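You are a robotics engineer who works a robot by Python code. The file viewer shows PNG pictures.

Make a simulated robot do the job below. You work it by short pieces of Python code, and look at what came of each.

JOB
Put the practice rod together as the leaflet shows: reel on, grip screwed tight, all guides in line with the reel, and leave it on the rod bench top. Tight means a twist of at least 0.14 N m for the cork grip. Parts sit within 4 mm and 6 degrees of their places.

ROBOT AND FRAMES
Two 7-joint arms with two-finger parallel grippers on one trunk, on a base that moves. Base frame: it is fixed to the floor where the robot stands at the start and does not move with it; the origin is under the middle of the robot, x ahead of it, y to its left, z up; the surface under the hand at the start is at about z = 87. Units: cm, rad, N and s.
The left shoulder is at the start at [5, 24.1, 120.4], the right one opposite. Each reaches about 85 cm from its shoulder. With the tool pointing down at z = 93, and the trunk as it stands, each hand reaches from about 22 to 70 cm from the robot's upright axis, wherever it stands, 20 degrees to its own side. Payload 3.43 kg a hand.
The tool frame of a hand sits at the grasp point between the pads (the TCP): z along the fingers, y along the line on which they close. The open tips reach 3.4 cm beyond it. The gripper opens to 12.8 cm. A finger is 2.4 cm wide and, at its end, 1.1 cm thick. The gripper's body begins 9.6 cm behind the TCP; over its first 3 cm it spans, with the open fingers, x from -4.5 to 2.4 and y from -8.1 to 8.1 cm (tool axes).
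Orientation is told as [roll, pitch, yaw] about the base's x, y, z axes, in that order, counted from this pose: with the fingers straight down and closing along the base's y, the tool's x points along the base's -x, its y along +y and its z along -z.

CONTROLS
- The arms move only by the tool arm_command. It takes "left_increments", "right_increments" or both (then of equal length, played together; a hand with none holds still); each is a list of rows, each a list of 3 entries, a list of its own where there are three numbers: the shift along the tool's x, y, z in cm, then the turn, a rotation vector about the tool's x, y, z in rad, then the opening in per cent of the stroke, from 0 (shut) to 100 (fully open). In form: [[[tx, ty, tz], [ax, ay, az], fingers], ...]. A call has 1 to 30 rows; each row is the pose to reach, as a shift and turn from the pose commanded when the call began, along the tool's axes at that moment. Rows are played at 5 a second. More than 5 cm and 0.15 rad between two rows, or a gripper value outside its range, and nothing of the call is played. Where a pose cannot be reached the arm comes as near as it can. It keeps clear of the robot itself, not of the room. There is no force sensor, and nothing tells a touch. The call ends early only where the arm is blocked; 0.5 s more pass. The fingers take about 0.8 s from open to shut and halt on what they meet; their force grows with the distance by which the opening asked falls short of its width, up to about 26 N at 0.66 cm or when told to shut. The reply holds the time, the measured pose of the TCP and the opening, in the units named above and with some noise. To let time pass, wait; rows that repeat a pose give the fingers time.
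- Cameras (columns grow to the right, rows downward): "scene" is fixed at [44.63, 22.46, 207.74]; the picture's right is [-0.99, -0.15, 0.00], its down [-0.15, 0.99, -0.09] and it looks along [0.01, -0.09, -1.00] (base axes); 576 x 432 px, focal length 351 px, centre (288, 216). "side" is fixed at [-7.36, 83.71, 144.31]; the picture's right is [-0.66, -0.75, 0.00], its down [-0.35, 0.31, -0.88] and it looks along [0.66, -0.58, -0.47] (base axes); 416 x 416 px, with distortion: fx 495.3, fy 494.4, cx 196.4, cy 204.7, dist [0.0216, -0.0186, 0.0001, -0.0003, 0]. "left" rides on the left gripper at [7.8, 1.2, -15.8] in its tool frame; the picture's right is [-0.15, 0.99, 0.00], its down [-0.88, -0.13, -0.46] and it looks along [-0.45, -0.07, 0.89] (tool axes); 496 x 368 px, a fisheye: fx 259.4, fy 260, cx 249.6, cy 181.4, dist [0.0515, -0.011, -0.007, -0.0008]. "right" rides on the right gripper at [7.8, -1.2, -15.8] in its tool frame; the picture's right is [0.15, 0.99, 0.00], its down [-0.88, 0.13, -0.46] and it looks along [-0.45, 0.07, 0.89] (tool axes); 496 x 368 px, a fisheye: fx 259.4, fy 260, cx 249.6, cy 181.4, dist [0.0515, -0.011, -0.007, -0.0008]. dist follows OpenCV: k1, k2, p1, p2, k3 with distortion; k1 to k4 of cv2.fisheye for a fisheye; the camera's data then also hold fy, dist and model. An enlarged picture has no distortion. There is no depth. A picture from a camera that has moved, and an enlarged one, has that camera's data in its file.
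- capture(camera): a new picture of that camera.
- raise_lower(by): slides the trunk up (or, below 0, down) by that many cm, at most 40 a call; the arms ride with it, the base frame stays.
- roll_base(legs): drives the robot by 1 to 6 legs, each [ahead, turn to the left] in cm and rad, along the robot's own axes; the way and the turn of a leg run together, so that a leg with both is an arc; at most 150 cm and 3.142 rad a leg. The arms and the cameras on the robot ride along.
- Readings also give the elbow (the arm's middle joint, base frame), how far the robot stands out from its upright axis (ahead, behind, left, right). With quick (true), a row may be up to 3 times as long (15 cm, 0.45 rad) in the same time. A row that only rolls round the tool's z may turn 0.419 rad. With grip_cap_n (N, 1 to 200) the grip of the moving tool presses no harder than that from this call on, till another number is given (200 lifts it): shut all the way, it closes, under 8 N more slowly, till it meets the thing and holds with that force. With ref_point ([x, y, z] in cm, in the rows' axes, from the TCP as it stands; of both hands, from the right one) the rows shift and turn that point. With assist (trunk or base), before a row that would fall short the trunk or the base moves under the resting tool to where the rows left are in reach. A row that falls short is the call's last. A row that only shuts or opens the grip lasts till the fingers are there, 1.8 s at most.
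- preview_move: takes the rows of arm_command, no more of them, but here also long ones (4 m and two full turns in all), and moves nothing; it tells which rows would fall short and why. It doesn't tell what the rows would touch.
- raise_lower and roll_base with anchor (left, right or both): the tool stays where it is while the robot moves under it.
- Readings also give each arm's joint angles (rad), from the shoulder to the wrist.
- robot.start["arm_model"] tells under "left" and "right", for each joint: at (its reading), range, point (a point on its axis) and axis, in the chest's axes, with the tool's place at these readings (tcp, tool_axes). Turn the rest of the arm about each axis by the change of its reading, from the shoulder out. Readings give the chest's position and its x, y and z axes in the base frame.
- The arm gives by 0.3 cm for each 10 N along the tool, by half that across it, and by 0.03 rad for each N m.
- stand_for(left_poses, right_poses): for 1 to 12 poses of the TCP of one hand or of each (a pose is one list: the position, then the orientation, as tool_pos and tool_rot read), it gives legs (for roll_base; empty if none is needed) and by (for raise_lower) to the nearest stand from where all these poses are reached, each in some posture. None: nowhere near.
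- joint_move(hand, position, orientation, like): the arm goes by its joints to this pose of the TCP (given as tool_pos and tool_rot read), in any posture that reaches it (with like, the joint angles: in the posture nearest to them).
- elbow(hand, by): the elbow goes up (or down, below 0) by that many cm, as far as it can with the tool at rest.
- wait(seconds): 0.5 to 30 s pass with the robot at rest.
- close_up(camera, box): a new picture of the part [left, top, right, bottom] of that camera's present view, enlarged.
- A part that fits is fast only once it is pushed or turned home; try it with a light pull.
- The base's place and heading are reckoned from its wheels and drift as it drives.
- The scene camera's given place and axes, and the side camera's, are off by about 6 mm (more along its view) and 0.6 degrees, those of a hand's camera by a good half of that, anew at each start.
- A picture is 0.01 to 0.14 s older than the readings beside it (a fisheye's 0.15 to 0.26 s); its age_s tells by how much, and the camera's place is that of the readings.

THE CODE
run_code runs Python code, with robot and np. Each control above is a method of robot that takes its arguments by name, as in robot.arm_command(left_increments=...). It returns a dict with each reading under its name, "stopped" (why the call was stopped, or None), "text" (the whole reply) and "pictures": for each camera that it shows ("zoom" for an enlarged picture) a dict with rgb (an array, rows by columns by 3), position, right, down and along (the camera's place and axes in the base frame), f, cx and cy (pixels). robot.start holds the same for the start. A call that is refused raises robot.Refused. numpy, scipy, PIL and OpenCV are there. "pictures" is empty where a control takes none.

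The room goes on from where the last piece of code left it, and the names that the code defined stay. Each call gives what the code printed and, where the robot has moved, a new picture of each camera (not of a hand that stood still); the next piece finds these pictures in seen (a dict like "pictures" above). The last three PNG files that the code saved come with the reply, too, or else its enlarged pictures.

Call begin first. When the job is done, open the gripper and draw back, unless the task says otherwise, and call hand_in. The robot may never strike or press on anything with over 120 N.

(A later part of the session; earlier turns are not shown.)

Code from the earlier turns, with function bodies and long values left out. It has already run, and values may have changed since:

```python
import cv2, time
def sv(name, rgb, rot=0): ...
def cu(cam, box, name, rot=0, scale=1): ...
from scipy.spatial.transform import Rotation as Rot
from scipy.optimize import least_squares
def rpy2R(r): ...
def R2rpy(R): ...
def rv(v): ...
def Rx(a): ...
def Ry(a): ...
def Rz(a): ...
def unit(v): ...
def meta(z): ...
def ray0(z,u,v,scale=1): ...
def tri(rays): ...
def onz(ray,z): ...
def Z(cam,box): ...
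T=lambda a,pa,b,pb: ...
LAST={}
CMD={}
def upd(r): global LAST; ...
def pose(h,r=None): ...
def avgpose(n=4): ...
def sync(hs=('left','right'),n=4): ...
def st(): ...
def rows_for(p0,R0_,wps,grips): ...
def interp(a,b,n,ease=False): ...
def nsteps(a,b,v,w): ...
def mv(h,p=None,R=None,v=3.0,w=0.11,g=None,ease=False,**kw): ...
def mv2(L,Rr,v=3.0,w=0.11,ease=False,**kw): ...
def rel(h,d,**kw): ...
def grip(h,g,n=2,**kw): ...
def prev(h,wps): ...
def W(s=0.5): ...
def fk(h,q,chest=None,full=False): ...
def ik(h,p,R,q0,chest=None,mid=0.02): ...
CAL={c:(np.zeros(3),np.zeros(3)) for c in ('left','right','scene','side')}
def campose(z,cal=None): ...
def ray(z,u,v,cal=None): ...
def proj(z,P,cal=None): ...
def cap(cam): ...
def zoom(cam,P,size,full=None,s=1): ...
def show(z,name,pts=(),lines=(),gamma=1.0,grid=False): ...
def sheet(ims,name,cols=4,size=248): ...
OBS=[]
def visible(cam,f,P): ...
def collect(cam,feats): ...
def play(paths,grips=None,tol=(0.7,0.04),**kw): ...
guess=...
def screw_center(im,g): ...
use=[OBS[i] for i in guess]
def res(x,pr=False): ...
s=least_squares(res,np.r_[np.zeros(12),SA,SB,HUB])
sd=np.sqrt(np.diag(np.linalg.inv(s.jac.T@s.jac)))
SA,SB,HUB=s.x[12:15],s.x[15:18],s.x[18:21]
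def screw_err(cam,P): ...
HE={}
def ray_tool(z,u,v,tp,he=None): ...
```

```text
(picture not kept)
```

```python
LOG={'left':[],'right':[]}
_play=play
def play(paths,grips=None,log=True,**kw):
    r=_play(paths,grips,**kw)
    if log:
        for h in paths: LOG[h].append((CMD[h],pose(h)))
    return r
def refit(h,apply=True,last=200):
    L=LOG[h][-last:]; c=CMD[h][0].copy()
    def f(x):
        Rr=rv(x[:3]); o=[]
        for (pc,Rc),(pm,Rm) in L:
            o+=list((Rr@(pc-c)+c+x[3:]-pm)/0.08)+list(Rot.from_matrix(Rr@Rc@Rm.T).as_rotvec()/0.005)
        return np.array(o)
    s=least_squares(f,np.zeros(6),loss='soft_l1'); print('refit',h,len(L),s.x,np.sqrt(np.mean(s.fun**2)))
    if apply:
        Rr=rv(s.x[:3]); g=lambda T:(Rr@(T[0]-c)+c+s.x[3:],Rr@T[1])
        CMD[h]=g(CMD[h]); LOG[h][:]=[(g(a),b) for a,b in LOG[h]]
def est(h):
    p,R=pose(h); return 0.7*CMD[h][0]+0.3*p,R
def campose(z,cal=None):
    if 'T' in z: return z['T']
    Rc=np.array([z['right'],z['down'],z['along']]).T
    U,_,Vt=np.linalg.svd(Rc); Rc=U@Vt
    dr,dp=CAL[z['cam']] if cal is None else cal
    return np.array(z['position'])+Rc@dp, Rc@rv(dr)
def tag(z,cam):
    z['cam']=cam; z['poses']={h:est(h) for h in ('left','right')}; z['cmd']=dict(CMD)
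    if cam in HE:
        p,R=z['poses'][cam]; z['T']=(p+R@HE[cam][0],R@HE[cam][1])
    return z
def cap(cam): return tag(robot.capture(camera=cam)['pictures'][cam],cam)
def zoom(cam,P,size,full=None,s=2):
    f=full or cap(cam); o,_=campose(f); uv=proj(f,np.array(P,float)); H,Wd=f['rgb'].shape[:2]
    hs=max(12,0.5*size/np.linalg.norm(np.array(P)-o)*f['f'])
    hx=hs*(4/3 if cam=='scene' else 1)
    if not(0<uv[0]<Wd and 0<uv[1]<H): print('out of view',cam,uv); return None
    box=[int(max(0,uv[0]-hx)),int(max(0,uv[1]-hs)),int(min(Wd,uv[0]+hx)),int(min(H,uv[1]+hs))]
    z=tag(robot.close_up(camera=cam,box=box)['pictures']['zoom'],cam); z['s']=s
    z['img']=z['rgb'] if s==1 else cv2.resize(np.asarray(z['rgb']),None,fx=s,fy=s,interpolation=cv2.INTER_CUBIC)
    return z
def circ(c,n,r,k=48):
    n=unit(n); a=unit(np.cross(n,[0.3,0.5,0.8])); b=np.cross(n,a); t=np.linspace(0,2*np.pi,k+1)
    return np.array(c)+r*(np.outer(np.cos(t),a)+np.outer(np.sin(t),b))
mv('right',[55,-25,108],rpy2R([0,0,-0.2])); mv('right',[50,-32,108],rpy2R([0,0,-0.2]))
mv('left',[HUB[0],HUB[1],104],rpy2R([0,0,-0.467])); W(); za=zoom('left',HUB+[1.5,-0.8,-1],12)
mv('left',[HUB[0],HUB[1],97]); W(); zb=zoom('left',HUB+[1.5,-0.8,-1],12)
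show(za,'a.png',[HUB],[circ(HUB-[0,0,0.3],[0,0,1],3.5)]); show(zb,'b.png',[HUB],[circ(HUB-[0,0,0.3],[0,0,1],3.5)]); st()
```

```text
left [47.22 54.8  97.18] [ 0.001  0.002 -0.465] w 12.77 err [-0.034  -0.0514  0.18  ] rot [0.0018 0.0013 0.002 ] 
    q [-0.529  1.569  0.541  1.646  1.571 -1.583 -0.387] elb [ 16.81  55.27 120.35]
right [ 50.   -31.96 108.38] [-0.003 -0.001 -0.205] w 12.83 err [0.   0.04 0.38] rot [-0.0031 -0.0004 -0.005 ] 
    q [ 1.97   1.155 -1.672  1.943 -1.325  1.761 -2.138] elb [ 28.37 -51.59 125.73]
t 117.8 chest [10.11, 0.01, 120.44]
at 118 s; pictures: scene, right, left, side, a.png, b.png
```

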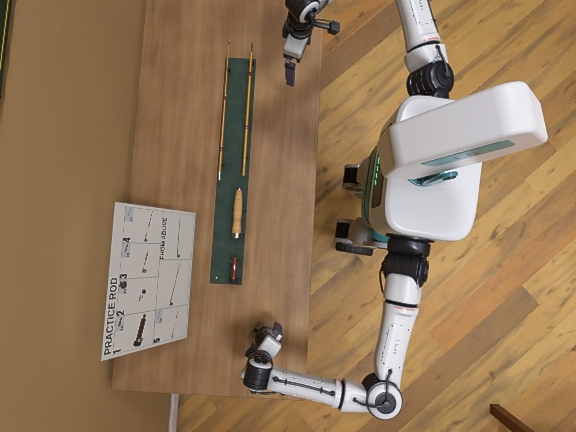

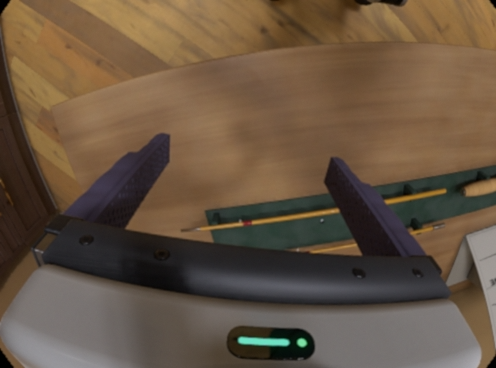

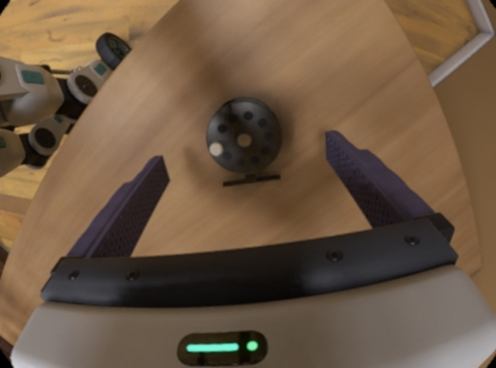

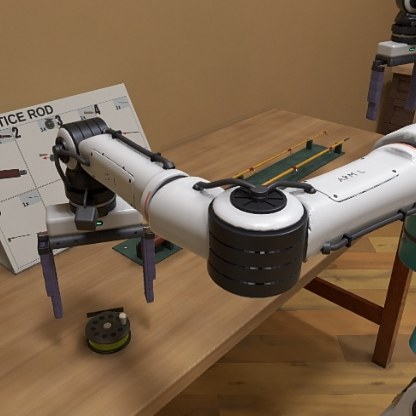

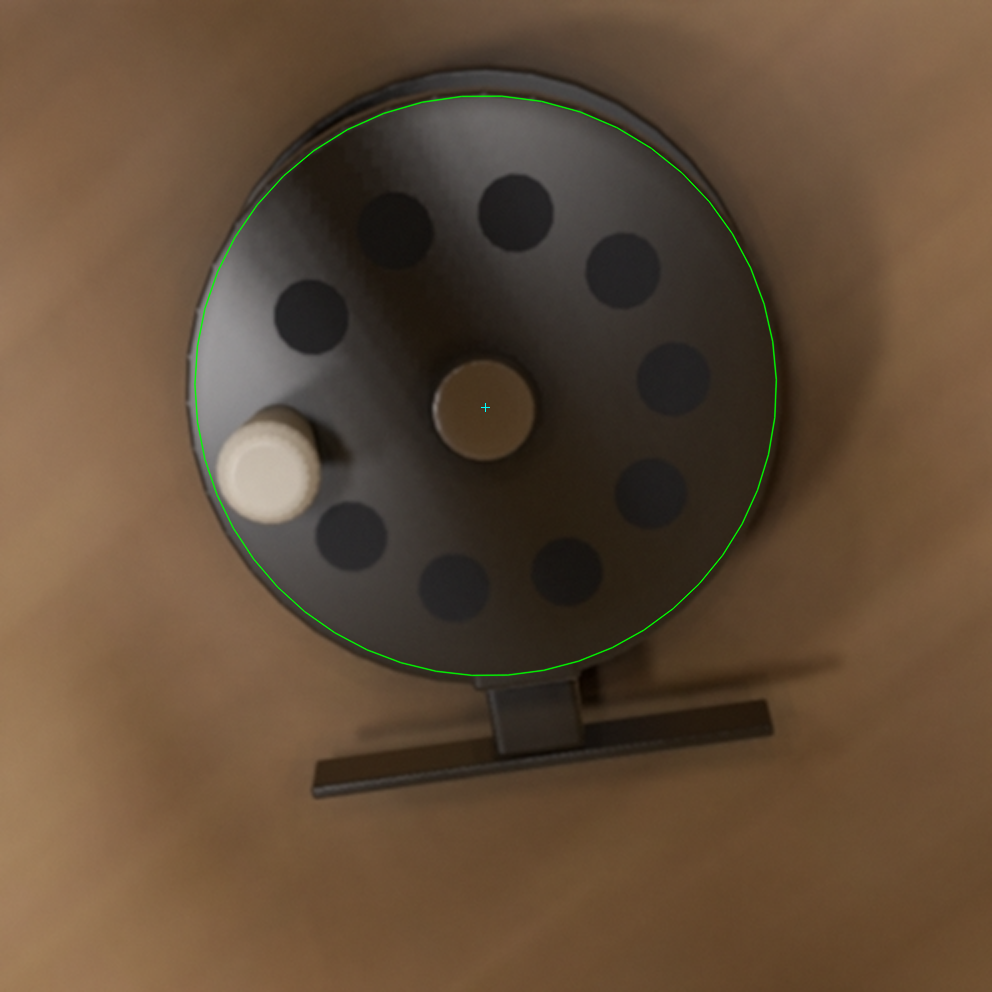

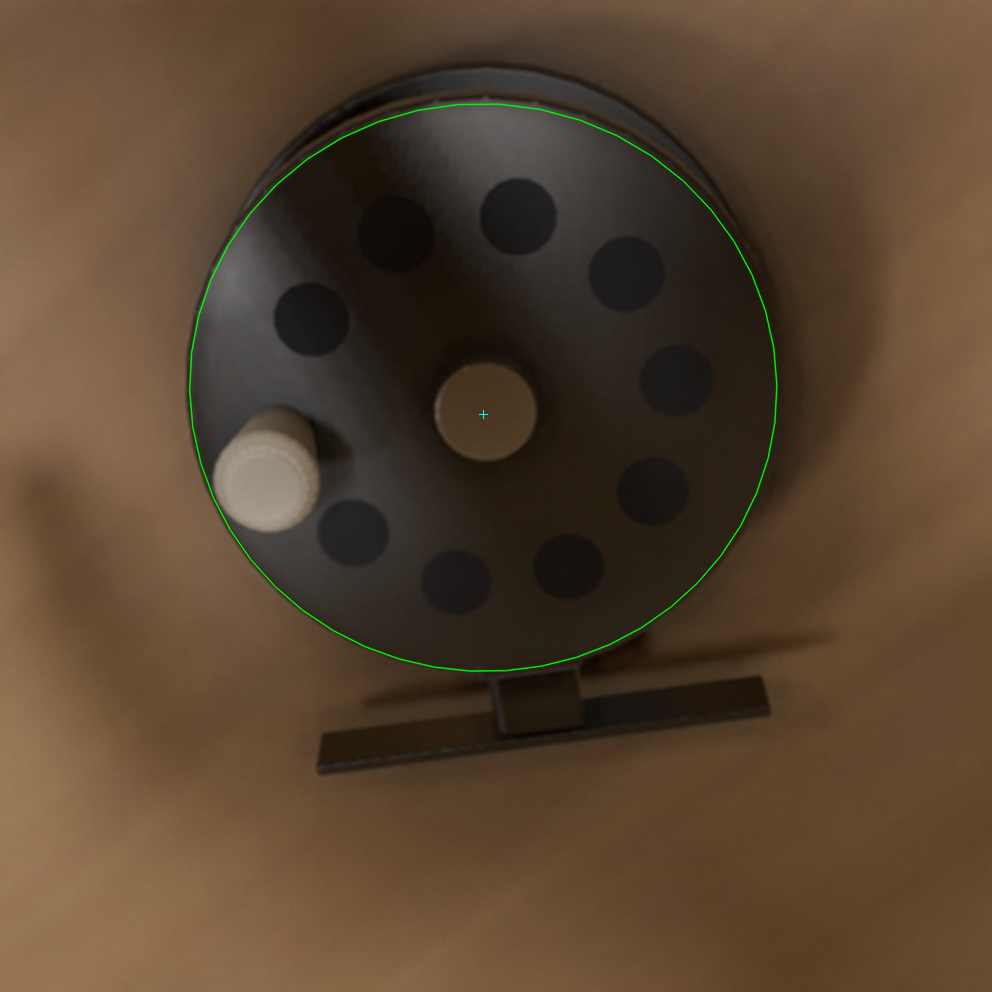

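```python
for uv in [(318,772),(770,714)]: print(onz(ray(zb,*uv),88.85))
for uv in [(323,734),(762,677)]: print(onz(ray(zb,*uv),87.65))
grip('left',75)
mv('left',[HUB[0],HUB[1],92.5],v=1.5); mv('left',[HUB[0],HUB[1],90.65],v=0.6); W(); st()
z=zoom('side',HUB+[-0.3,-1,-1],16); show(z,'a.png')
```

```text
[50.2993 49.9304 88.85  ]
[53.0774 55.3587 88.85  ]
[50.3136 49.8826 87.65  ]
[53.1183 55.3705 87.65  ]
left [47.1  54.81 90.64] [ 0.001  0.002 -0.465] w 9.6 err [-0.154  -0.0414 -0.01  ] rot [0.0018 0.0013 0.002 ] 
    q [-0.632  1.606  0.414  1.63   1.587 -1.351 -0.387] elb [ 17.76  55.06 120.91]
right [ 50.   -31.95 108.38] [-0.003 -0.001 -0.205] w 12.83 err [0.   0.05 0.38] rot [-0.0031 -0.0004 -0.005 ] 
    q [ 1.97   1.155 -1.672  1.943 -1.325  1.761 -2.138] elb [ 28.37 -51.59 125.73]
t 121.5 chest [10.11, 0.01, 120.44]
at 121 s; pictures: scene, left, side, a.png
```

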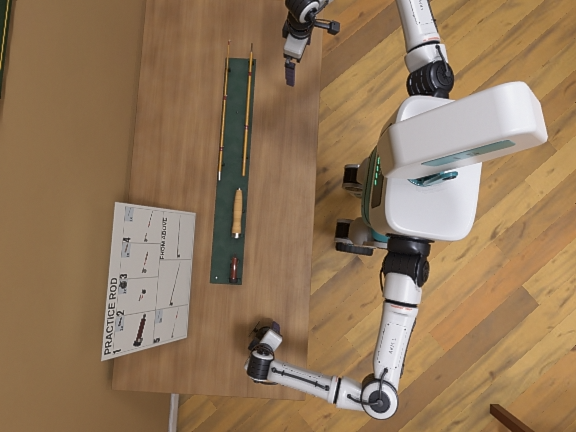

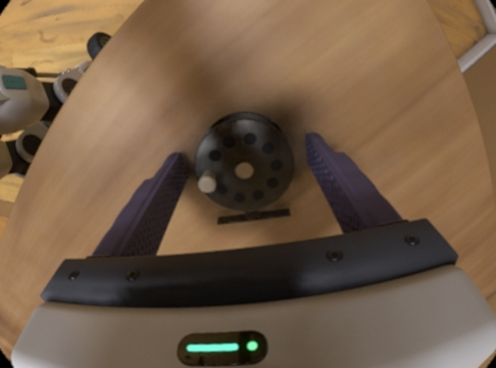

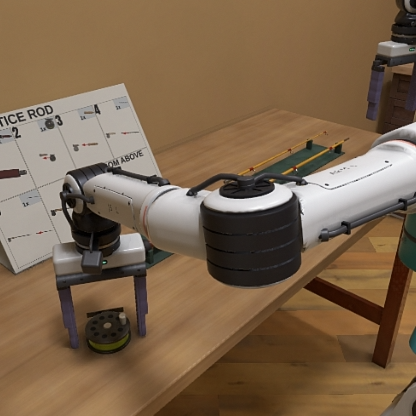

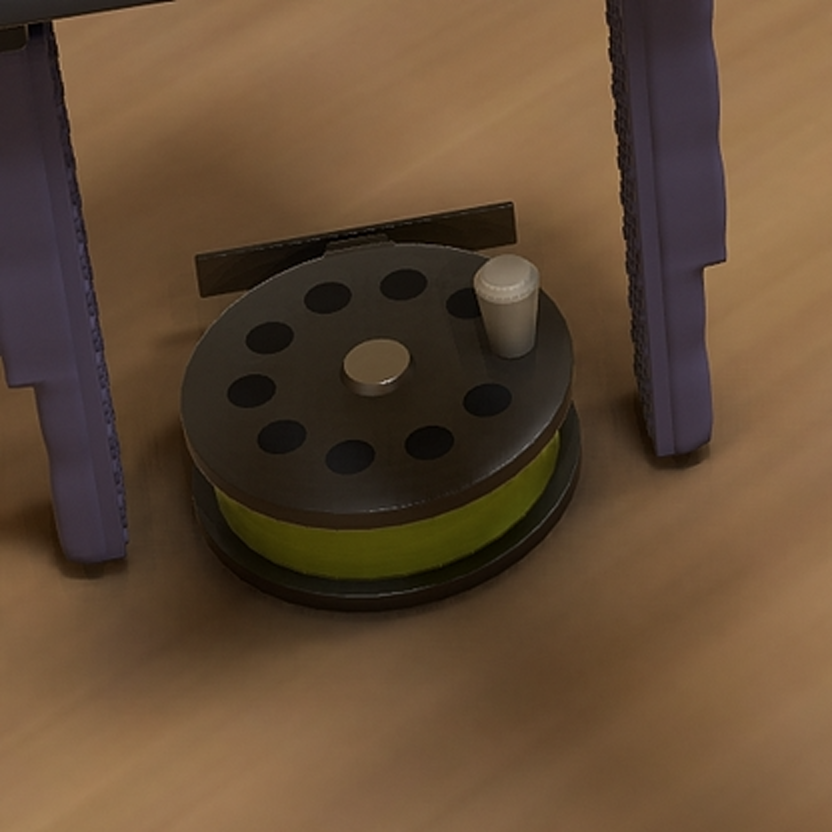

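```python
grip('left',0,grip_cap_n=15); W(); print(LAST['left_grip_width'])
rel('left',[0,0,7],v=1.5); W(); st()
wps=[(np.array([47,40,98.]),rpy2R([0,0,-1.3])),(np.array([47,22,98.]),rpy2R([0,0,-2.2])),(np.array([48,5,98.]),rpy2R([0,0,-3.13])),(np.array([48,5,90.7]),rpy2R([0,0,-3.13]))]
prev('left',wps);
```

```text
7.16
left [47.03 54.92 97.68] [ 0.001  0.002 -0.463] w 7.16 err [-0.224   0.0686  0.03  ] rot [0.0018 0.0013 0.004 ] 
    q [-0.482  1.559  0.518  1.648  1.564 -1.609 -0.391] elb [ 16.91  55.23 120.28]
right [ 50.   -31.95 108.38] [-0.003 -0.001 -0.205] w 12.83 err [0.   0.05 0.38] rot [-0.0031 -0.0004 -0.005 ] 
    q [ 1.97   1.155 -1.672  1.943 -1.325  1.761 -2.138] elb [ 28.37 -51.59 125.73]
t 125.6 chest [10.12, 0.02, 120.44]
every row is in reach
at 126 s; pictures: scene, left, side
```

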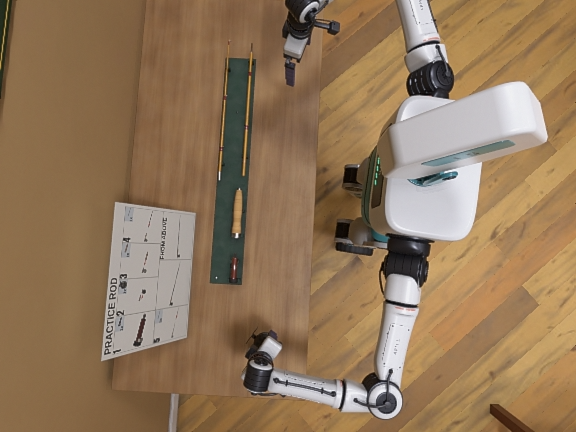

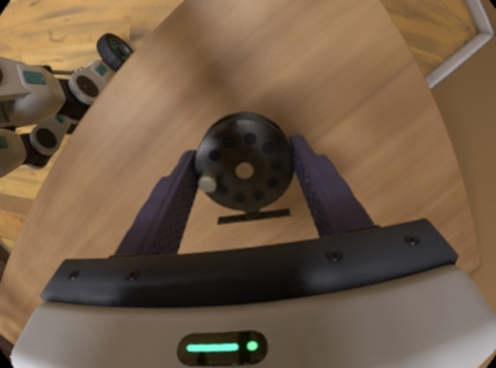

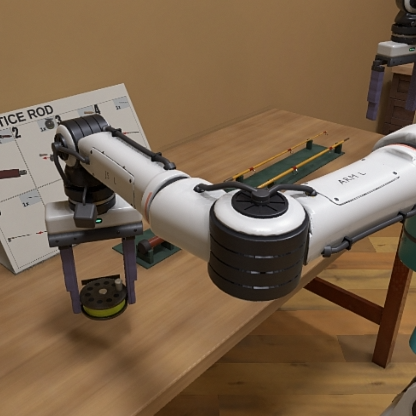

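```python
for p,R in wps[:3]: mv('left',p,R)
W(); refit('left'); 
mv('left',[48,5,92],v=1.5); mv('left',[48,5,90.62],v=0.4,log=False); W(); st()
grip('left',75,log=False); W()
rel('left',[0,0,8],v=2); W(); st()
z=zoom('left',[47,5,89],12); show(z,'a.png',[[48,5,89.84]])
```

```text
time: 131.4
left_tool_pos: [47.64, 11.71, 98.16]
left_tool_rot: [-0.002, -0.002, -2.766]
left_grip_width: 7.16
left_joint angles: [-1.155, 2.564, 1.159, 2.056, 1.81, -1.264, -1.395]
left_elbow: [40.47, 39.28, 130.35]
left hand out of reach, approached as far as the arm can: row 6 (row 6: joint 1, 2 at its end (1 is at the shoulder); short by 1.1 cm and 0.052 rad)
right_tool_pos: [49.98, -31.96, 108.39]
right_tool_rot: [-0.003, -0.001, -0.205]
right_grip_width: 12.83
right_joint angles: [1.99, 1.154, -1.689, 1.939, -1.316, 1.759, -2.14]
right_elbow: [28.51, -51.58, 125.72]
left joints allow a turn about the tool's z of: [1.571, -4.363]
trunk travel left (down, up): [-37.5, 2.6]
robot x, y, heading: [9.78, 0.25, -0.002]
stands out: [47.4, 28.0, 46.2, 58.1]
chest position: [10.04, -0.09, 120.27]
chest axes: [[1.0, -0.0029, 0.0001], [0.0029, 1.0, 0.0], [-0.0001, 0.0, 1.0]]
left [47.64 11.71 98.16] [-0.002 -0.002 -2.766] w 7.16 err [-0.36  6.71  0.16] rot [0.0016 0.0024 0.364 ] 
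    q [-1.155  2.564  1.159  2.056  1.81  -1.264 -1.395] elb [ 40.47  39.28 130.35]
right [ 49.98 -31.96 108.39] [-0.003 -0.001 -0.205] w 12.83 err [-0.02  0.04  0.39] rot [-0.0031 -0.0004 -0.005 ] 
    q [ 1.99   1.154 -1.689  1.939 -1.316  1.759 -2.14 ] elb [ 28.51 -51.58 125.72]
t 131.4 chest [10.04, -0.09, 120.27]
Traceback (most recent call last):
  File "code19", line 1, in <module>
    for p,R in wps[:3]: mv('left',p,R)
                        ~~^^^^^^^^^^^^
  File "code9", line 43, in mv
    return play({h:interp(a,b,n,ease)},{h:[GRIP[h] if g is None else g]*n},**kw)
  File "code16", line 4, in play
    r=_play(paths,grips,**kw)
  File "code12", line 20, in play
    print(r['text']); st(); raise RuntimeError('off track')
                            ^^^^^^^^^^^^^^^^^^^^^^^^^^^^^^^
RuntimeError: off track
at 131 s; pictures: scene, left, side
```

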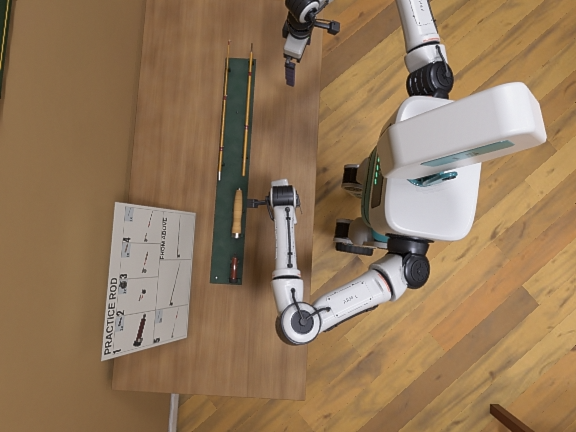

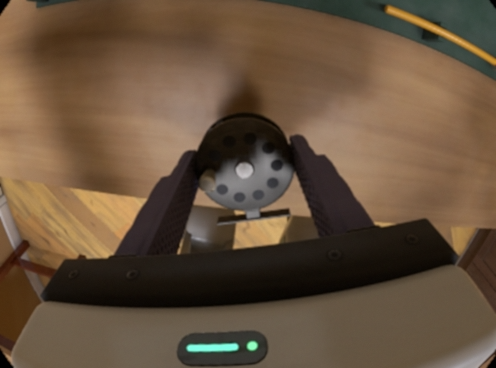

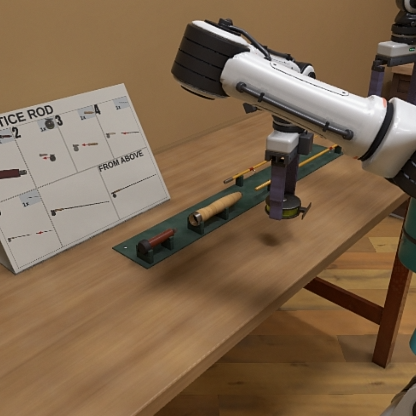

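```python
sync(['left'],2); LOG['left'].clear()
mv('left',[48,17,98],rpy2R([0,0,-2.77])); W(); st()
mv('left',[48,17,98],rpy2R([0,0,-3.13])); W(); st()
for y in (17,10):
    print(ik('right',np.array([48,y,90.6]),rpy2R([0,0,0]),LAST['right_joint angles']))
# candidate postures for the reel insertion
def Rleft(lean,roll=0): return Ry(roll)@Rx(-lean)@rpy2R([0,0,np.pi/2])
print(Rleft(0.52))
for x in (50,55,60):
  for y in (5,15,25):
    for zz in (103,110):
        q,e,m=ik('right',np.array([x-2.35,y-3,zz-6.]),rpy2R([0,-np.pi/2,0]),LAST['right_joint angles'])
        q2,e2,m2=ik('left',np.array([x,y,zz+1.]),Rleft(0.52),[1.9,1.0,-1.6,1.8,1.3,-1.3,1.5])
        print(x,y,zz,'R',q.round(2),round(e,2),round(m,2),fk('right',q,full=True)[2][3].round(0),'L',q2.round(2),round(e2,2),round(m2,2),fk('left',q2,full=True)[2][3].round(0))
```

```text
left [47.74 16.86 97.9 ] [ 0.003 -0.005 -2.777] w 7.16 err [-0.26 -0.14 -0.1 ] rot [-0.0046  0.0036 -0.007 ] 
    q [-1.045  2.429  1.     2.11   1.82  -1.199 -1.534] elb [ 36.95  43.15 131.71]
right [ 50.   -31.96 108.37] [-0.003 -0.001 -0.205] w 12.83 err [0.   0.04 0.37] rot [-0.0031 -0.0004 -0.005 ] 
    q [ 1.988  1.154 -1.691  1.943 -1.319  1.754 -2.14 ] elb [ 28.33 -51.63 126.02]
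t 133.7 chest [10.08, 0.05, 120.35]
left [47.72 16.93 97.88] [ 0.004  0.005 -3.135] w 7.16 err [-0.28 -0.07 -0.12] rot [-0.004 -0.005 -0.005] 
    q [-1.056  2.419  1.014  2.117  1.805 -1.208 -1.888] elb [ 36.88  43.15 131.75]
right [ 50.   -31.95 108.38] [-0.003 -0.001 -0.205] w 12.83 err [0.   0.05 0.38] rot [-0.0031 -0.0004 -0.005 ] 
    q [ 1.988  1.154 -1.691  1.943 -1.319  1.754 -2.14 ] elb [ 28.33 -51.63 126.02]
t 135.3 chest [10.08, 0.05, 120.35]
(array([ 1.4997, -0.3166, -1.7022,  1.1751, -1.5915,  1.4441, -1.644 ]), np.float64(0.0007843811086512111), np.float64(0.08479892873561706))
(array([ 1.5605, -0.0847, -1.755 ,  1.4788, -1.5642,  1.3873, -1.5777]), np.float64(0.00031054567180454886), np.float64(0.3167611308790793))
[[-0.     -1.      0.    ]
 [-0.8678  0.     -0.4969]
 [ 0.4969 -0.     -0.8678]]
50 5 103 R [ 1.76 -0.4  -2.42  2.09 -2.62  2.01 -0.41] 5.63 0.0 [ 43. -11. 124.] L [ 1.72  0.78 -1.61  2.02  1.88 -1.1   2.77] 0.0 0.23 [ 38.  44. 124.]
50 5 110 R [ 2.03 -0.4  -2.25  2.24 -2.43  2.01 -0.38] 4.11 0.0 [ 41. -11. 132.] L [ 1.92  0.76 -1.62  1.96  2.07 -1.17  2.75] 0.0 0.26 [ 38.  44. 128.]
50 15 103 R [ 1.52 -0.4  -2.23  1.81 -2.86  2.01 -0.81] 5.93 0.0 [ 43. -10. 118.] L [ 1.6   1.07 -1.47  2.04  1.94 -1.25  2.52] 0.0 0.47 [ 32.  50. 121.]
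50 15 110 R [ 1.76 -0.4  -2.1   1.93 -2.71  2.01 -0.8 ] 5.56 0.0 [ 43. -10. 125.] L [ 1.82  1.04 -1.5   1.98  2.1  -1.34  2.54] 0.0 0.46 [ 32.  50. 125.]
50 25 103 R [ 1.51 -0.4  -2.05  1.76 -2.86  1.93 -0.99] 10.81 0.0 [ 43. -10. 118.] L [ 1.49  1.29 -1.34  1.96  2.02 -1.4   2.23] 0.0 0.55 [ 25.  53. 120.]
50 25 110 R [ 1.6  -0.4  -1.93  1.8  -2.86  1.99 -1.08] 8.96 0.0 [ 43. -10. 120.] L [ 1.75  1.26 -1.42  1.9   2.13 -1.52  2.29] 0.0 0.49 [ 26.  53. 123.]
55 5 103 R [ 1.71 -0.4  -2.48  1.97 -2.68  2.01 -0.43] 2.17 0.0 [ 43. -11. 123.] L [ 1.65  0.7  -1.54  1.81  1.89 -1.17  2.64] 0.0 0.36 [ 40.  43. 122.]
55 5 110 R [ 1.95 -0.4  -2.34  2.12 -2.52  2.01 -0.42] 0.99 0.0 [ 42. -11. 130.] L [ 1.83  0.68 -1.56  1.75  2.05 -1.25  2.64] 0.0 0.36 [ 40.  42. 127.]
55 15 103 R [ 1.52 -0.4  -2.25  1.73 -2.86  2.01 -0.81] 3.13 0.0 [ 43. -11. 118.] L [ 1.58  0.96 -1.45  1.84  1.95 -1.29  2.42] 0.0 0.58 [ 34.  48. 121.]
55 15 110 R [ 1.67 -0.4  -2.13  1.79 -2.8   2.01 -0.87] 2.12 0.0 [ 43. -10. 122.] L [ 1.78  0.93 -1.49  1.78  2.08 -1.38  2.45] 0.0 0.55 [ 35.  48. 125.]
55 25 103 R [ 1.53 -0.4  -2.08  1.64 -2.86  1.83 -0.99] 9.31 0.0 [ 43. -10. 118.] L [ 1.53  1.16 -1.39  1.76  2.01 -1.42  2.17] 0.0 0.59 [ 29.  52. 120.]
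55 25 110 R [ 1.62 -0.4  -1.97  1.68 -2.86  1.89 -1.08] 7.32 0.0 [ 43. -10. 121.] L [ 1.76  1.12 -1.46  1.7   2.11 -1.53  2.21] 0.0 0.48 [ 30.  51. 123.]
60 5 103 R [ 1.62 -0.29 -2.46  1.86 -2.86  1.99 -0.58] 0.0 0.01 [ 44. -14. 120.] L [ 1.6   0.61 -1.48  1.58  1.89 -1.25  2.51] 0.0 0.49 [ 42.  40. 121.]
60 5 110 R [ 1.87 -0.29 -2.36  2.01 -2.69  1.95 -0.56] 0.0 0.06 [ 43. -14. 128.] L [ 1.76  0.59 -1.49  1.53  2.02 -1.33  2.52] 0.0 0.48 [ 41.  40. 126.]
60 15 103 R [ 1.54 -0.4  -2.29  1.6  -2.86  1.89 -0.8 ] 1.9 0.0 [ 43. -11. 118.] L [ 1.56  0.84 -1.43  1.61  1.95 -1.34  2.32] 0.0 0.66 [ 37.  46. 120.]
60 15 110 R [ 1.67 -0.4  -2.17  1.67 -2.81  1.93 -0.87] 0.0 0.0 [ 43. -10. 122.] L [ 1.74  0.81 -1.47  1.55  2.06 -1.43  2.35] 0.0 0.57 [ 37.  45. 124.]
60 25 103 R [ 1.54 -0.4  -2.11  1.52 -2.86  1.71 -0.99] 8.23 0.0 [ 43. -10. 119.] L [ 1.54  1.02 -1.4   1.53  2.   -1.46  2.09] 0.0 0.55 [ 33.  49. 120.]
60 25 110 R [ 1.63 -0.4  -2.    1.55 -2.86  1.77 -1.08] 6.14 0.0 [ 43. -10. 121.] L [ 1.75  0.98 -1.47  1.47  2.1  -1.56  2.13] 0.0 0.45 [ 34.  49. 124.]
at 135 s; pictures: scene, left, side
```

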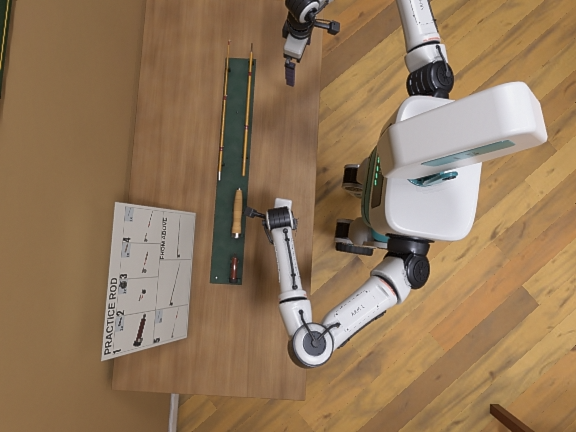

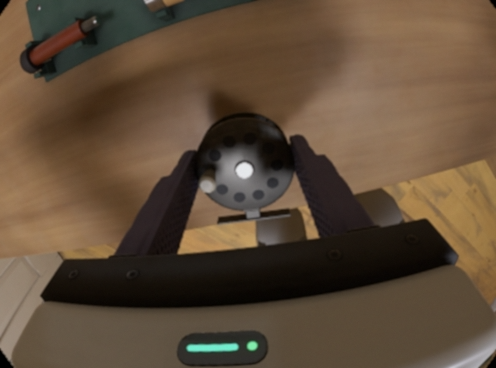

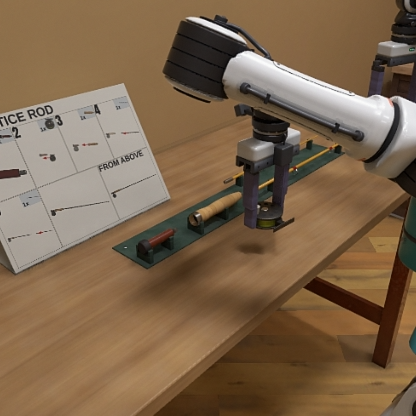

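```python
mv('left',[51.3,14.5,97],rpy2R([0,0,-3.05])); mv('left',[51.3,14.5,92],v=1.5); W(); st()
mv('left',[51.3,14.5,91.1],v=0.4); W(); st()
mv('left',[51.3,14.5,90.7],v=0.2,log=False); W(); st()
grip('left',75,log=False); W()
rel('left',[0,0,8],v=2); W(); st()
z=zoom('left',[50,14.5,89],12); show(z,'a.png',[[51,14.4,89.84]]); zreel=z
```

```text
time: 137.1
left_tool_pos: [51.08, 14.52, 93.67]
left_tool_rot: [0.003, 0.001, -3.057]
left_grip_width: 7.16
left_joint angles: [-1.169, 2.562, 0.979, 1.958, 1.768, -1.119, -1.819]
left_elbow: [40.22, 39.82, 129.91]
left hand out of reach, approached as far as the arm can: row 3 (row 3: joint 1, 2 at its end (1 is at the shoulder); short by 0.5 cm and 0.0 rad)
right_tool_pos: [50.01, -31.96, 108.37]
right_tool_rot: [-0.003, -0.001, -0.205]
right_grip_width: 12.83
right_joint angles: [1.988, 1.154, -1.691, 1.943, -1.319, 1.754, -2.14]
right_elbow: [28.33, -51.63, 126.02]
left joints allow a turn about the tool's z of: [1.047, -4.712]
trunk travel left (down, up): [-37.5, 2.6]
robot x, y, heading: [9.78, 0.25, -0.002]
stands out: [51.1, 28.0, 46.7, 58.1]
chest position: [10.08, 0.05, 120.35]
chest axes: [[1.0, -0.0029, -0.0001], [0.0029, 1.0, 0.0], [0.0001, 0.0, 1.0]]
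left [51.08 14.52 93.67] [ 0.003  0.001 -3.057] w 7.16 err [-0.22  0.02  1.67] rot [-0.0029 -0.0013 -0.007 ] 
    q [-1.169  2.562  0.979  1.958  1.768 -1.119 -1.819] elb [ 40.22  39.82 129.91]
right [ 50.01 -31.96 108.37] [-0.003 -0.001 -0.205] w 12.83 err [0.01 0.04 0.37] rot [-0.0031 -0.0004 -0.005 ] 
    q [ 1.988  1.154 -1.691  1.943 -1.319  1.754 -2.14 ] elb [ 28.33 -51.63 126.02]
t 137.1 chest [10.08, 0.05, 120.35]
Traceback (most recent call last):
  File "code21", line 1, in <module>
    mv('left',[51.3,14.5,97],rpy2R([0,0,-3.05])); mv('left',[51.3,14.5,92],v=1.5); W(); st()
                                                  ~~^^^^^^^^^^^^^^^^^^^^^^^^^^^^^
  File "code9", line 43, in mv
    return play({h:interp(a,b,n,ease)},{h:[GRIP[h] if g is None else g]*n},**kw)
  File "code16", line 4, in play
    r=_play(paths,grips,**kw)
  File "code12", line 20, in play
    print(r['text']); st(); raise RuntimeError('off track')
                            ^^^^^^^^^^^^^^^^^^^^^^^^^^^^^^^
RuntimeError: off track
at 137 s; pictures: scene, left, side
```

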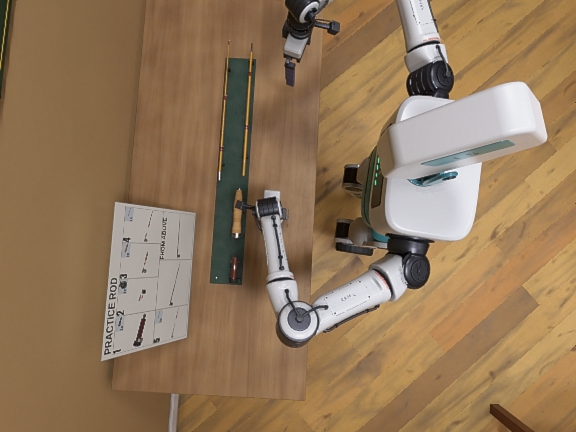

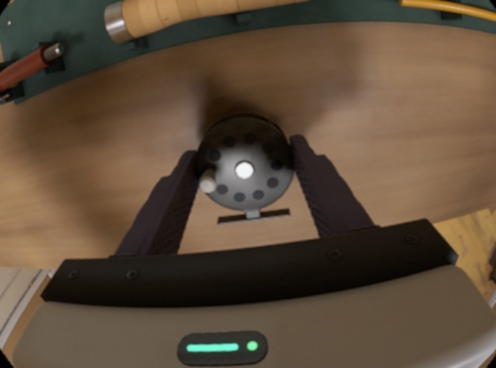

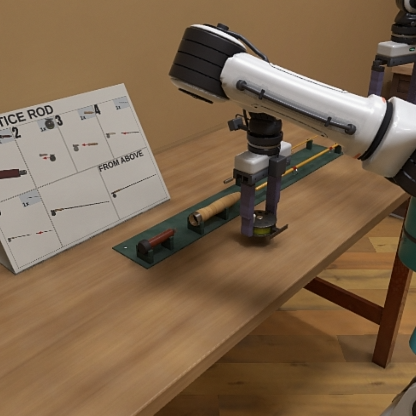

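```python
r=upd(robot.raise_lower(by=-6,anchor='both')); print(r['text'])
sync(n=2); LOG['left'].clear(); LOG['right'].clear()
mv('left',[51.1,15,93],rpy2R([0,0,-3.05])); W(); st()
prev('left',[(np.array([51.1,15,90.6]),CMD['left'][1])]);
```

```text
time: 138.7
left_tool_pos: [51.04, 14.6, 93.74]
left_tool_rot: [0.003, 0.001, -3.057]
left_grip_width: 7.16
left_joint angles: [-1.047, 2.531, 1.045, 1.96, 1.904, -1.234, -1.873]
left_elbow: [38.31, 40.36, 126.82]
right_tool_pos: [50.08, -32.05, 108.38]
right_tool_rot: [-0.003, -0.001, -0.205]
right_grip_width: 12.83
right_joint angles: [2.096, 1.096, -1.641, 1.843, -1.225, 1.887, -2.147]
right_elbow: [29.23, -50.69, 122.1]
trunk travel left (down, up): [-31.5, 8.6]
robot x, y, heading: [9.78, 0.25, -0.002]
stands out: [51.0, 28.0, 47.4, 57.1]
chest position: [9.97, -0.08, 114.16]
chest axes: [[1.0, -0.0029, -0.0001], [0.0029, 1.0, 0.0], [0.0001, 0.0, 1.0]]
left [51.2  14.92 92.95] [ 0.003 -0.001 -3.047] w 7.16 err [ 0.1  -0.08 -0.05] rot [-0.0031  0.0007  0.003 ] 
    q [-1.058  2.527  1.031  1.963  1.887 -1.216 -1.866] elb [ 38.58  40.48 126.28]
right [ 50.   -32.09 108.37] [-0.003 -0.001 -0.205] w 12.83 err [ 0.    -0.005 -0.005] rot [-0. -0. -0.] 
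    q [ 2.094  1.096 -1.641  1.843 -1.227  1.885 -2.147] elb [ 29.23 -50.69 122.1 ]
t 140.7 chest [9.97, -0.08, 114.17]
every row is in reach
at 141 s; pictures: scene, left, side
```

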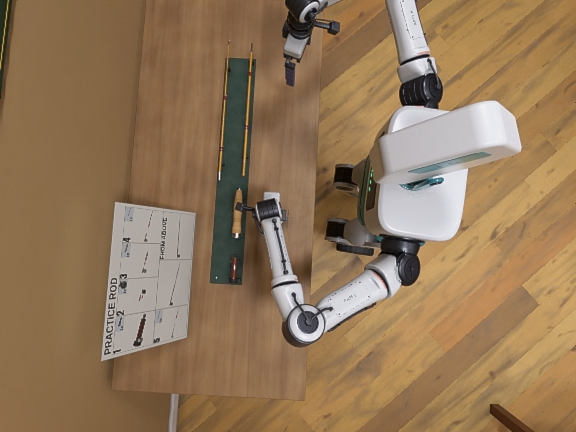

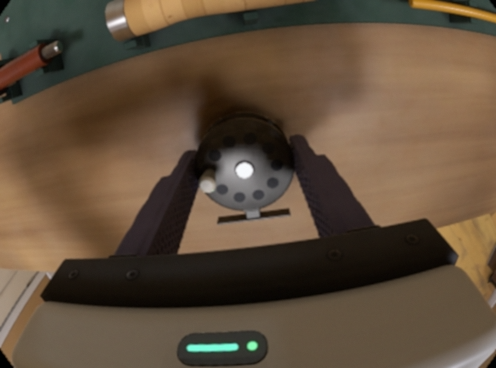

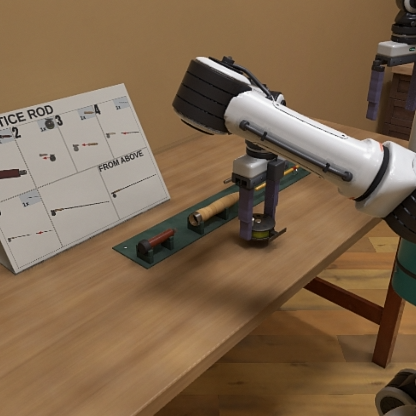

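```python
mv('left',[51.1,15,91.2],v=0.6); mv('left',[51.1,15,90.65],v=0.2,log=False); W(); st()
grip('left',75,log=False); W()
rel('left',[0,0,8],v=2); W(); st()
z=zoom('left',[50,15,89],12); show(z,'a.png',[[51.1,15,89.84]]); zreel=z
```

```text
left [51.06 14.94 90.71] [ 0.     0.    -3.047] w 7.16 err [-0.04 -0.06  0.06] rot [0.    0.    0.003] 
    q [-1.094  2.539  1.     1.969  1.841 -1.173 -1.845] elb [ 39.02  40.26 125.58]
right [ 49.97 -32.09 108.36] [-0.003 -0.001 -0.205] w 12.83 err [-0.03  -0.005 -0.015] rot [-0. -0. -0.] 
    q [ 2.094  1.096 -1.641  1.843 -1.227  1.885 -2.147] elb [ 29.23 -50.69 122.1 ]
t 143.0 chest [9.94, -0.08, 114.17]
left [51.02 14.95 98.51] [ 0.     0.002 -3.047] w 9.68 err [-0.08 -0.05 -0.14] rot [ 0.0002 -0.002   0.003 ] 
    q [-0.951  2.519  1.082  1.937  2.007 -1.321 -1.908] elb [ 37.34  40.56 128.89]
right [ 50.   -32.09 108.37] [-0.003 -0.001 -0.205] w 12.83 err [ 0.    -0.005 -0.005] rot [-0. -0. -0.] 
    q [ 2.094  1.096 -1.641  1.843 -1.227  1.885 -2.147] elb [ 29.23 -50.69 122.1 ]
t 146.3 chest [9.96, -0.08, 114.17]
at 146 s; pictures: scene, left, side, a.png
```

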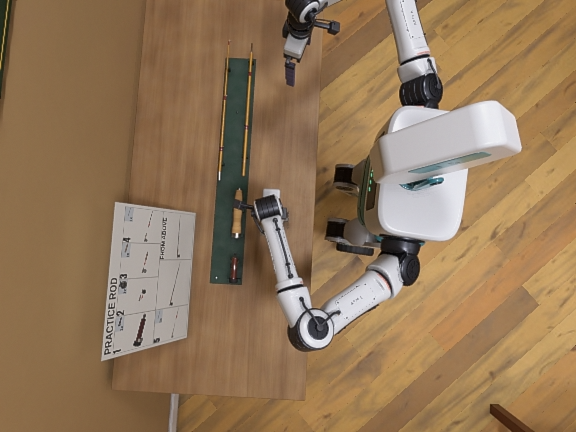

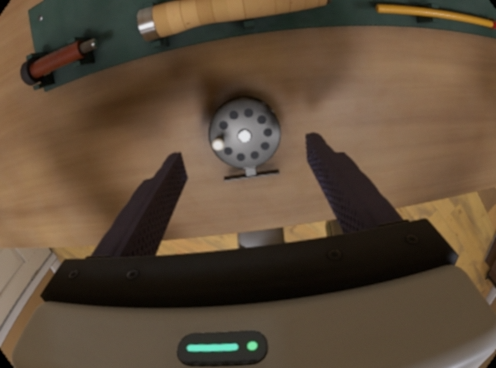

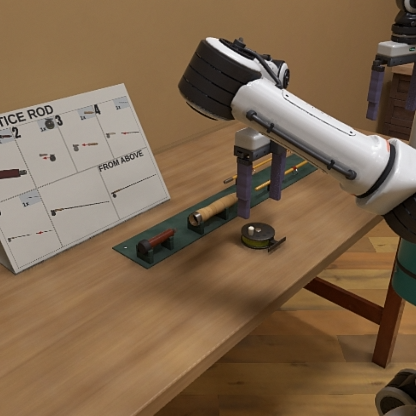

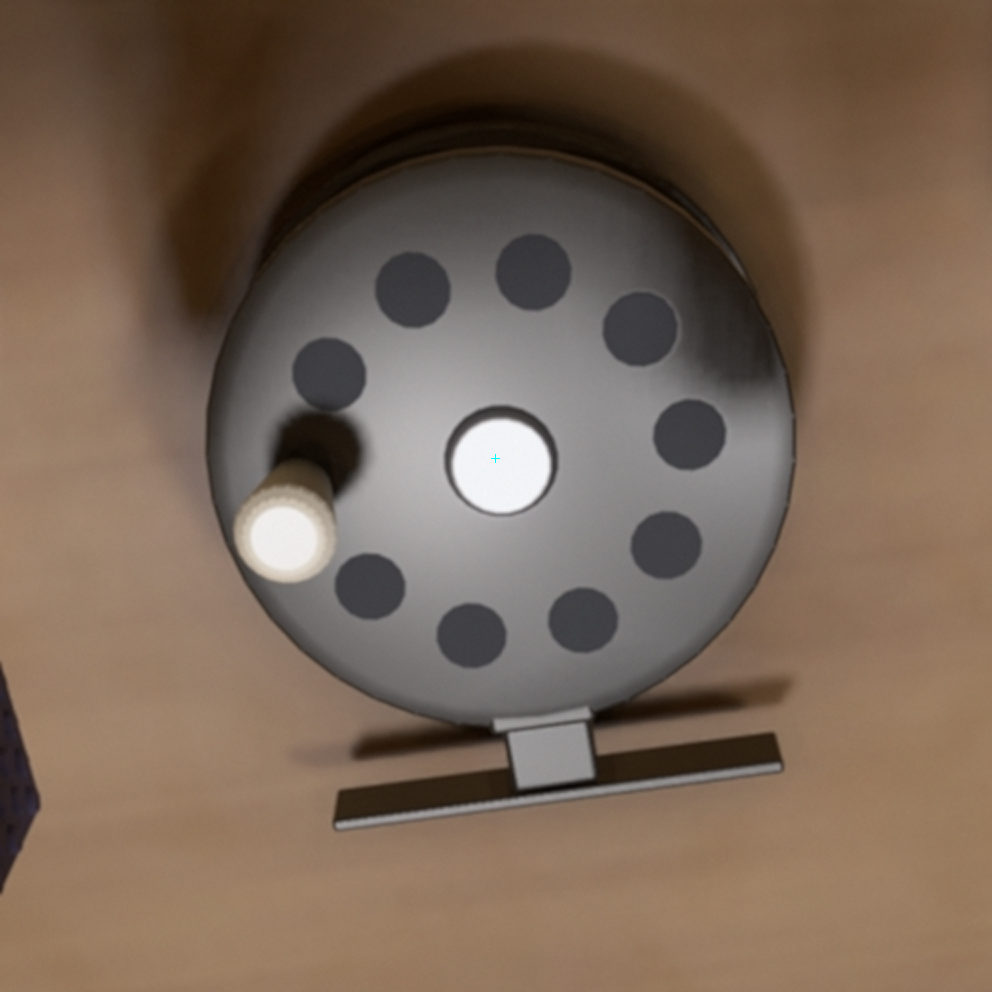

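```python
mv('left',[48,28,106],rpy2R([0,0,-2.2])); mv('left',[46,50,108],rpy2R([0,0,0])); W(); st()
q0=np.array(LAST['left_joint angles'])
tgt=(np.array([46,50,108.]),rpy2R([0,0,0.8]))
q1,e,m=ik('left',*tgt,[1.8,1.4,-1.4,1.7,1.8,-1.8,1.0]); print(q1,e,m)
for s_ in np.linspace(0,1,6):
    p,R,pts=fk('left',q0+(q1-q0)*s_,full=True); print(p.round(1),R2rpy(R).round(2),pts[3].round(1))
```

```text
left [ 45.89  50.22 107.87] [-0.007 -0.003  0.004] w 9.68 err [-0.11  0.22 -0.13] rot [-0.007 -0.003  0.004] 
    q [-0.274  1.735  0.681  1.676  1.789 -1.946  0.23 ] elb [ 18.52  54.41 119.89]
right [ 49.99 -32.09 108.37] [-0.003 -0.001 -0.205] w 12.83 err [-0.01  -0.005 -0.005] rot [-0. -0. -0.] 
    q [ 2.093  1.098 -1.642  1.845 -1.227  1.883 -2.147] elb [ 29.23 -50.69 122.1 ]
t 153.2 chest [10.07, 0.07, 114.37]
[ 2.516   1.4364 -2.0575  1.6745  1.7407 -2.0071  1.0459] 0.0019976631204596854 4.440892098500626e-16
[ 45.8  50.2 107.9] [-0. -0.  0.] [ 18.3  54.6 120. ]
[ 43.7  52.2 106.8] [-0.05  0.    0.24] [ 16.   55.  118.3]
[ 43.4  52.  105.1] [-0.11  0.04  0.41] [ 15.9  55.2 116.1]
[ 44.6  50.5 104.5] [-0.12  0.06  0.53] [ 17.3  55.2 115.1]
[ 45.9  49.4 105.6] [-0.07  0.06  0.64] [ 19.   54.9 116.1]
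[ 46.  50. 108.] [-0.  -0.   0.8] [ 19.3  54.7 118.6]
at 153 s; pictures: scene, left, side
```

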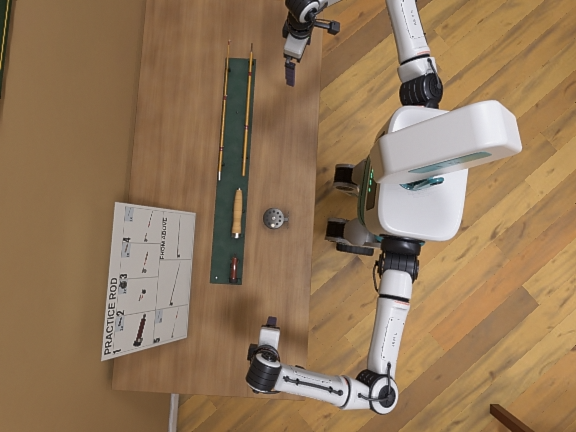

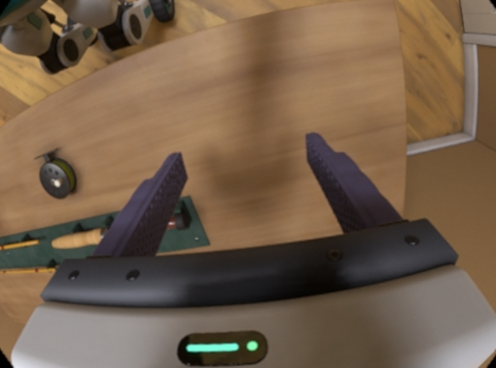

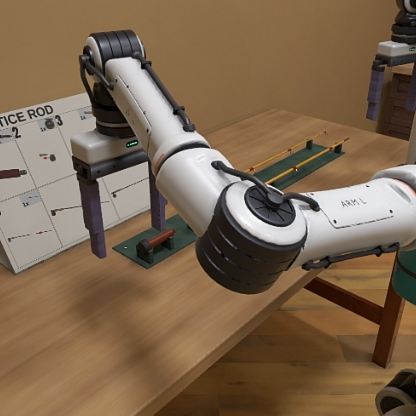

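```python
r=upd(robot.raise_lower(by=6)); W(); sync(n=1)
tgt=(np.array([48,46,110.]),rpy2R([0,0,0.8]))
q1,e,m=ik('left',*tgt,[1.8,1.4,-1.4,1.7,1.8,-1.8,1.0]); print(q1,e,m)
r=upd(robot.joint_move(hand='left',position=[48,46,110.],orientation=[0,0,0.8],like=[float(x) for x in q1])); print(r['text'])
sync(n=2); CMD['left']=tgt; LOG['left'].clear(); LOG['right'].clear(); st()
```

```text
[ 1.9795  1.4194 -1.599   1.7704  1.7116 -1.926   1.1756] 0.0004541957889898415 0.08114659915016187
time: 160.7
left_tool_pos: [48.03, 45.93, 110.13]
left_tool_rot: [-0.002, -0.001, 0.799]
left_grip_width: 9.68
left_joint angles: [1.813, 1.433, -1.438, 1.789, 1.688, -1.923, 1.18]
left_elbow: [20.96, 54.35, 123.08]
right_tool_pos: [50.15, -32.08, 114.56]
right_tool_rot: [-0.002, -0.003, -0.205]
right_grip_width: 12.83
right_joint angles: [2.068, 1.107, -1.634, 1.861, -1.243, 1.871, -2.145]
right_elbow: [28.75, -51.06, 128.74]
trunk travel left (down, up): [-38.5, 1.7]
robot x, y, heading: [9.78, 0.25, -0.002]
stands out: [45.0, 28.0, 60.3, 57.3]
chest position: [10.22, -0.05, 121.39]
chest axes: [[1.0, -0.0029, -0.0004], [0.0029, 1.0, -0.0001], [0.0004, 0.0001, 1.0]]
left [ 48.01  45.89 110.06] [-0.001 -0.001  0.799] w 9.68 err [ 0.01 -0.11  0.06] rot [ 0.     -0.0014 -0.001 ] 
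    q [ 1.81   1.436 -1.438  1.791  1.686 -1.92   1.18 ] elb [ 21.33  54.19 122.94]
right [ 50.08 -32.15 114.27] [-0.003 -0.001 -0.205] w 12.83 err [0.005 0.005 0.005] rot [-0. -0. -0.] 
    q [ 2.065  1.108 -1.635  1.864 -1.244  1.868 -2.145] elb [ 28.72 -51.16 128.44]
t 161.7 chest [10.18, -0.06, 121.39]
at 162 s; pictures: scene, right, left, side
```

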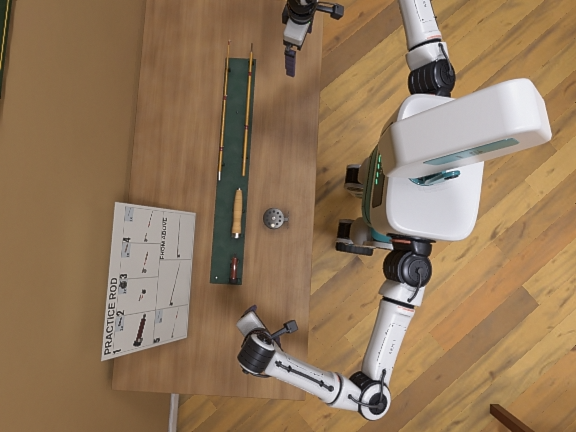

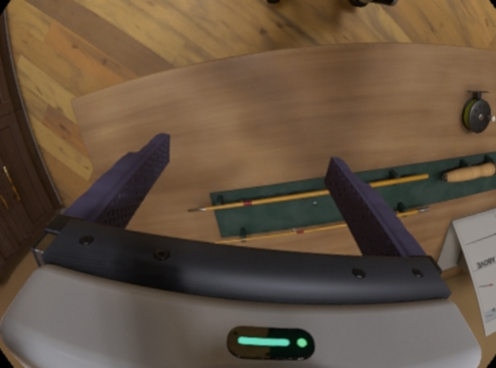

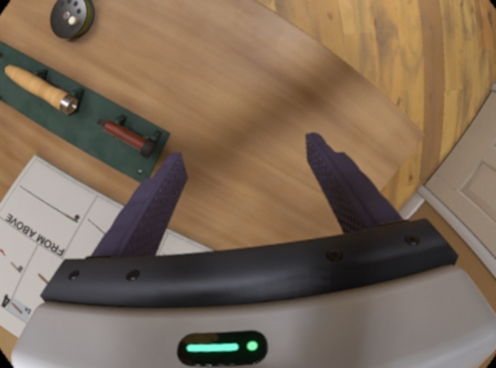

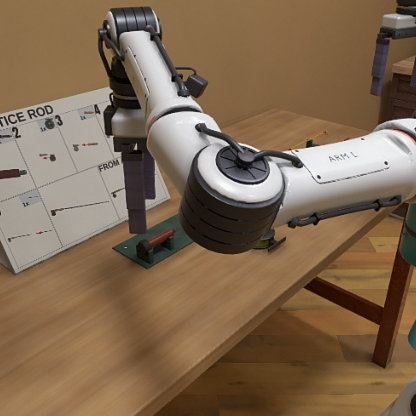

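```python
S0=np.array([61.2,34,90.4])
w1=(np.array([53,34,104.]),rpy2R([0,-0.5,0.])); w2=(np.array([54,33,96.]),rpy2R([0,-0.9,-0.1]))
prev('left',[w1,w2]); print(ik('left',*w2,LAST['left_joint angles']))
mv('left',*w1,g=100); mv('left',*w2,v=2); W(); st()
v1=zoom('left',S0,13); show(v1,'a.png')
v1b=zoom('left',S0+[-0.2,2,-0.7],4); show(v1b,'b.png',gamma=0.6);
```

```text
every row is in reach
(array([ 0.3461,  1.6205, -0.8441,  2.4135,  0.2568, -0.7369,  1.3638]), np.float64(0.0006311968876766283), np.float64(0.09980164968219452))
left [54.18 32.9  95.8 ] [ 0.002 -0.901 -0.101] w 12.82 err [ 0.18 -0.1  -0.2 ] rot [ 0.0011 -0.0011  0.0006] 
    q [ 1.295  1.602 -1.775  2.409  0.284 -0.75   1.307] elb [ 15.94  54.96 120.63]
right [ 50.08 -32.16 114.27] [-0.003 -0.001 -0.205] w 12.83 err [ 0.005 -0.005  0.005] rot [-0. -0. -0.] 
    q [ 2.065  1.108 -1.635  1.864 -1.244  1.868 -2.145] elb [ 28.72 -51.16 128.44]
t 165.7 chest [10.18, -0.06, 121.39]
at 166 s; pictures: scene, left, side, a.png, b.png
```

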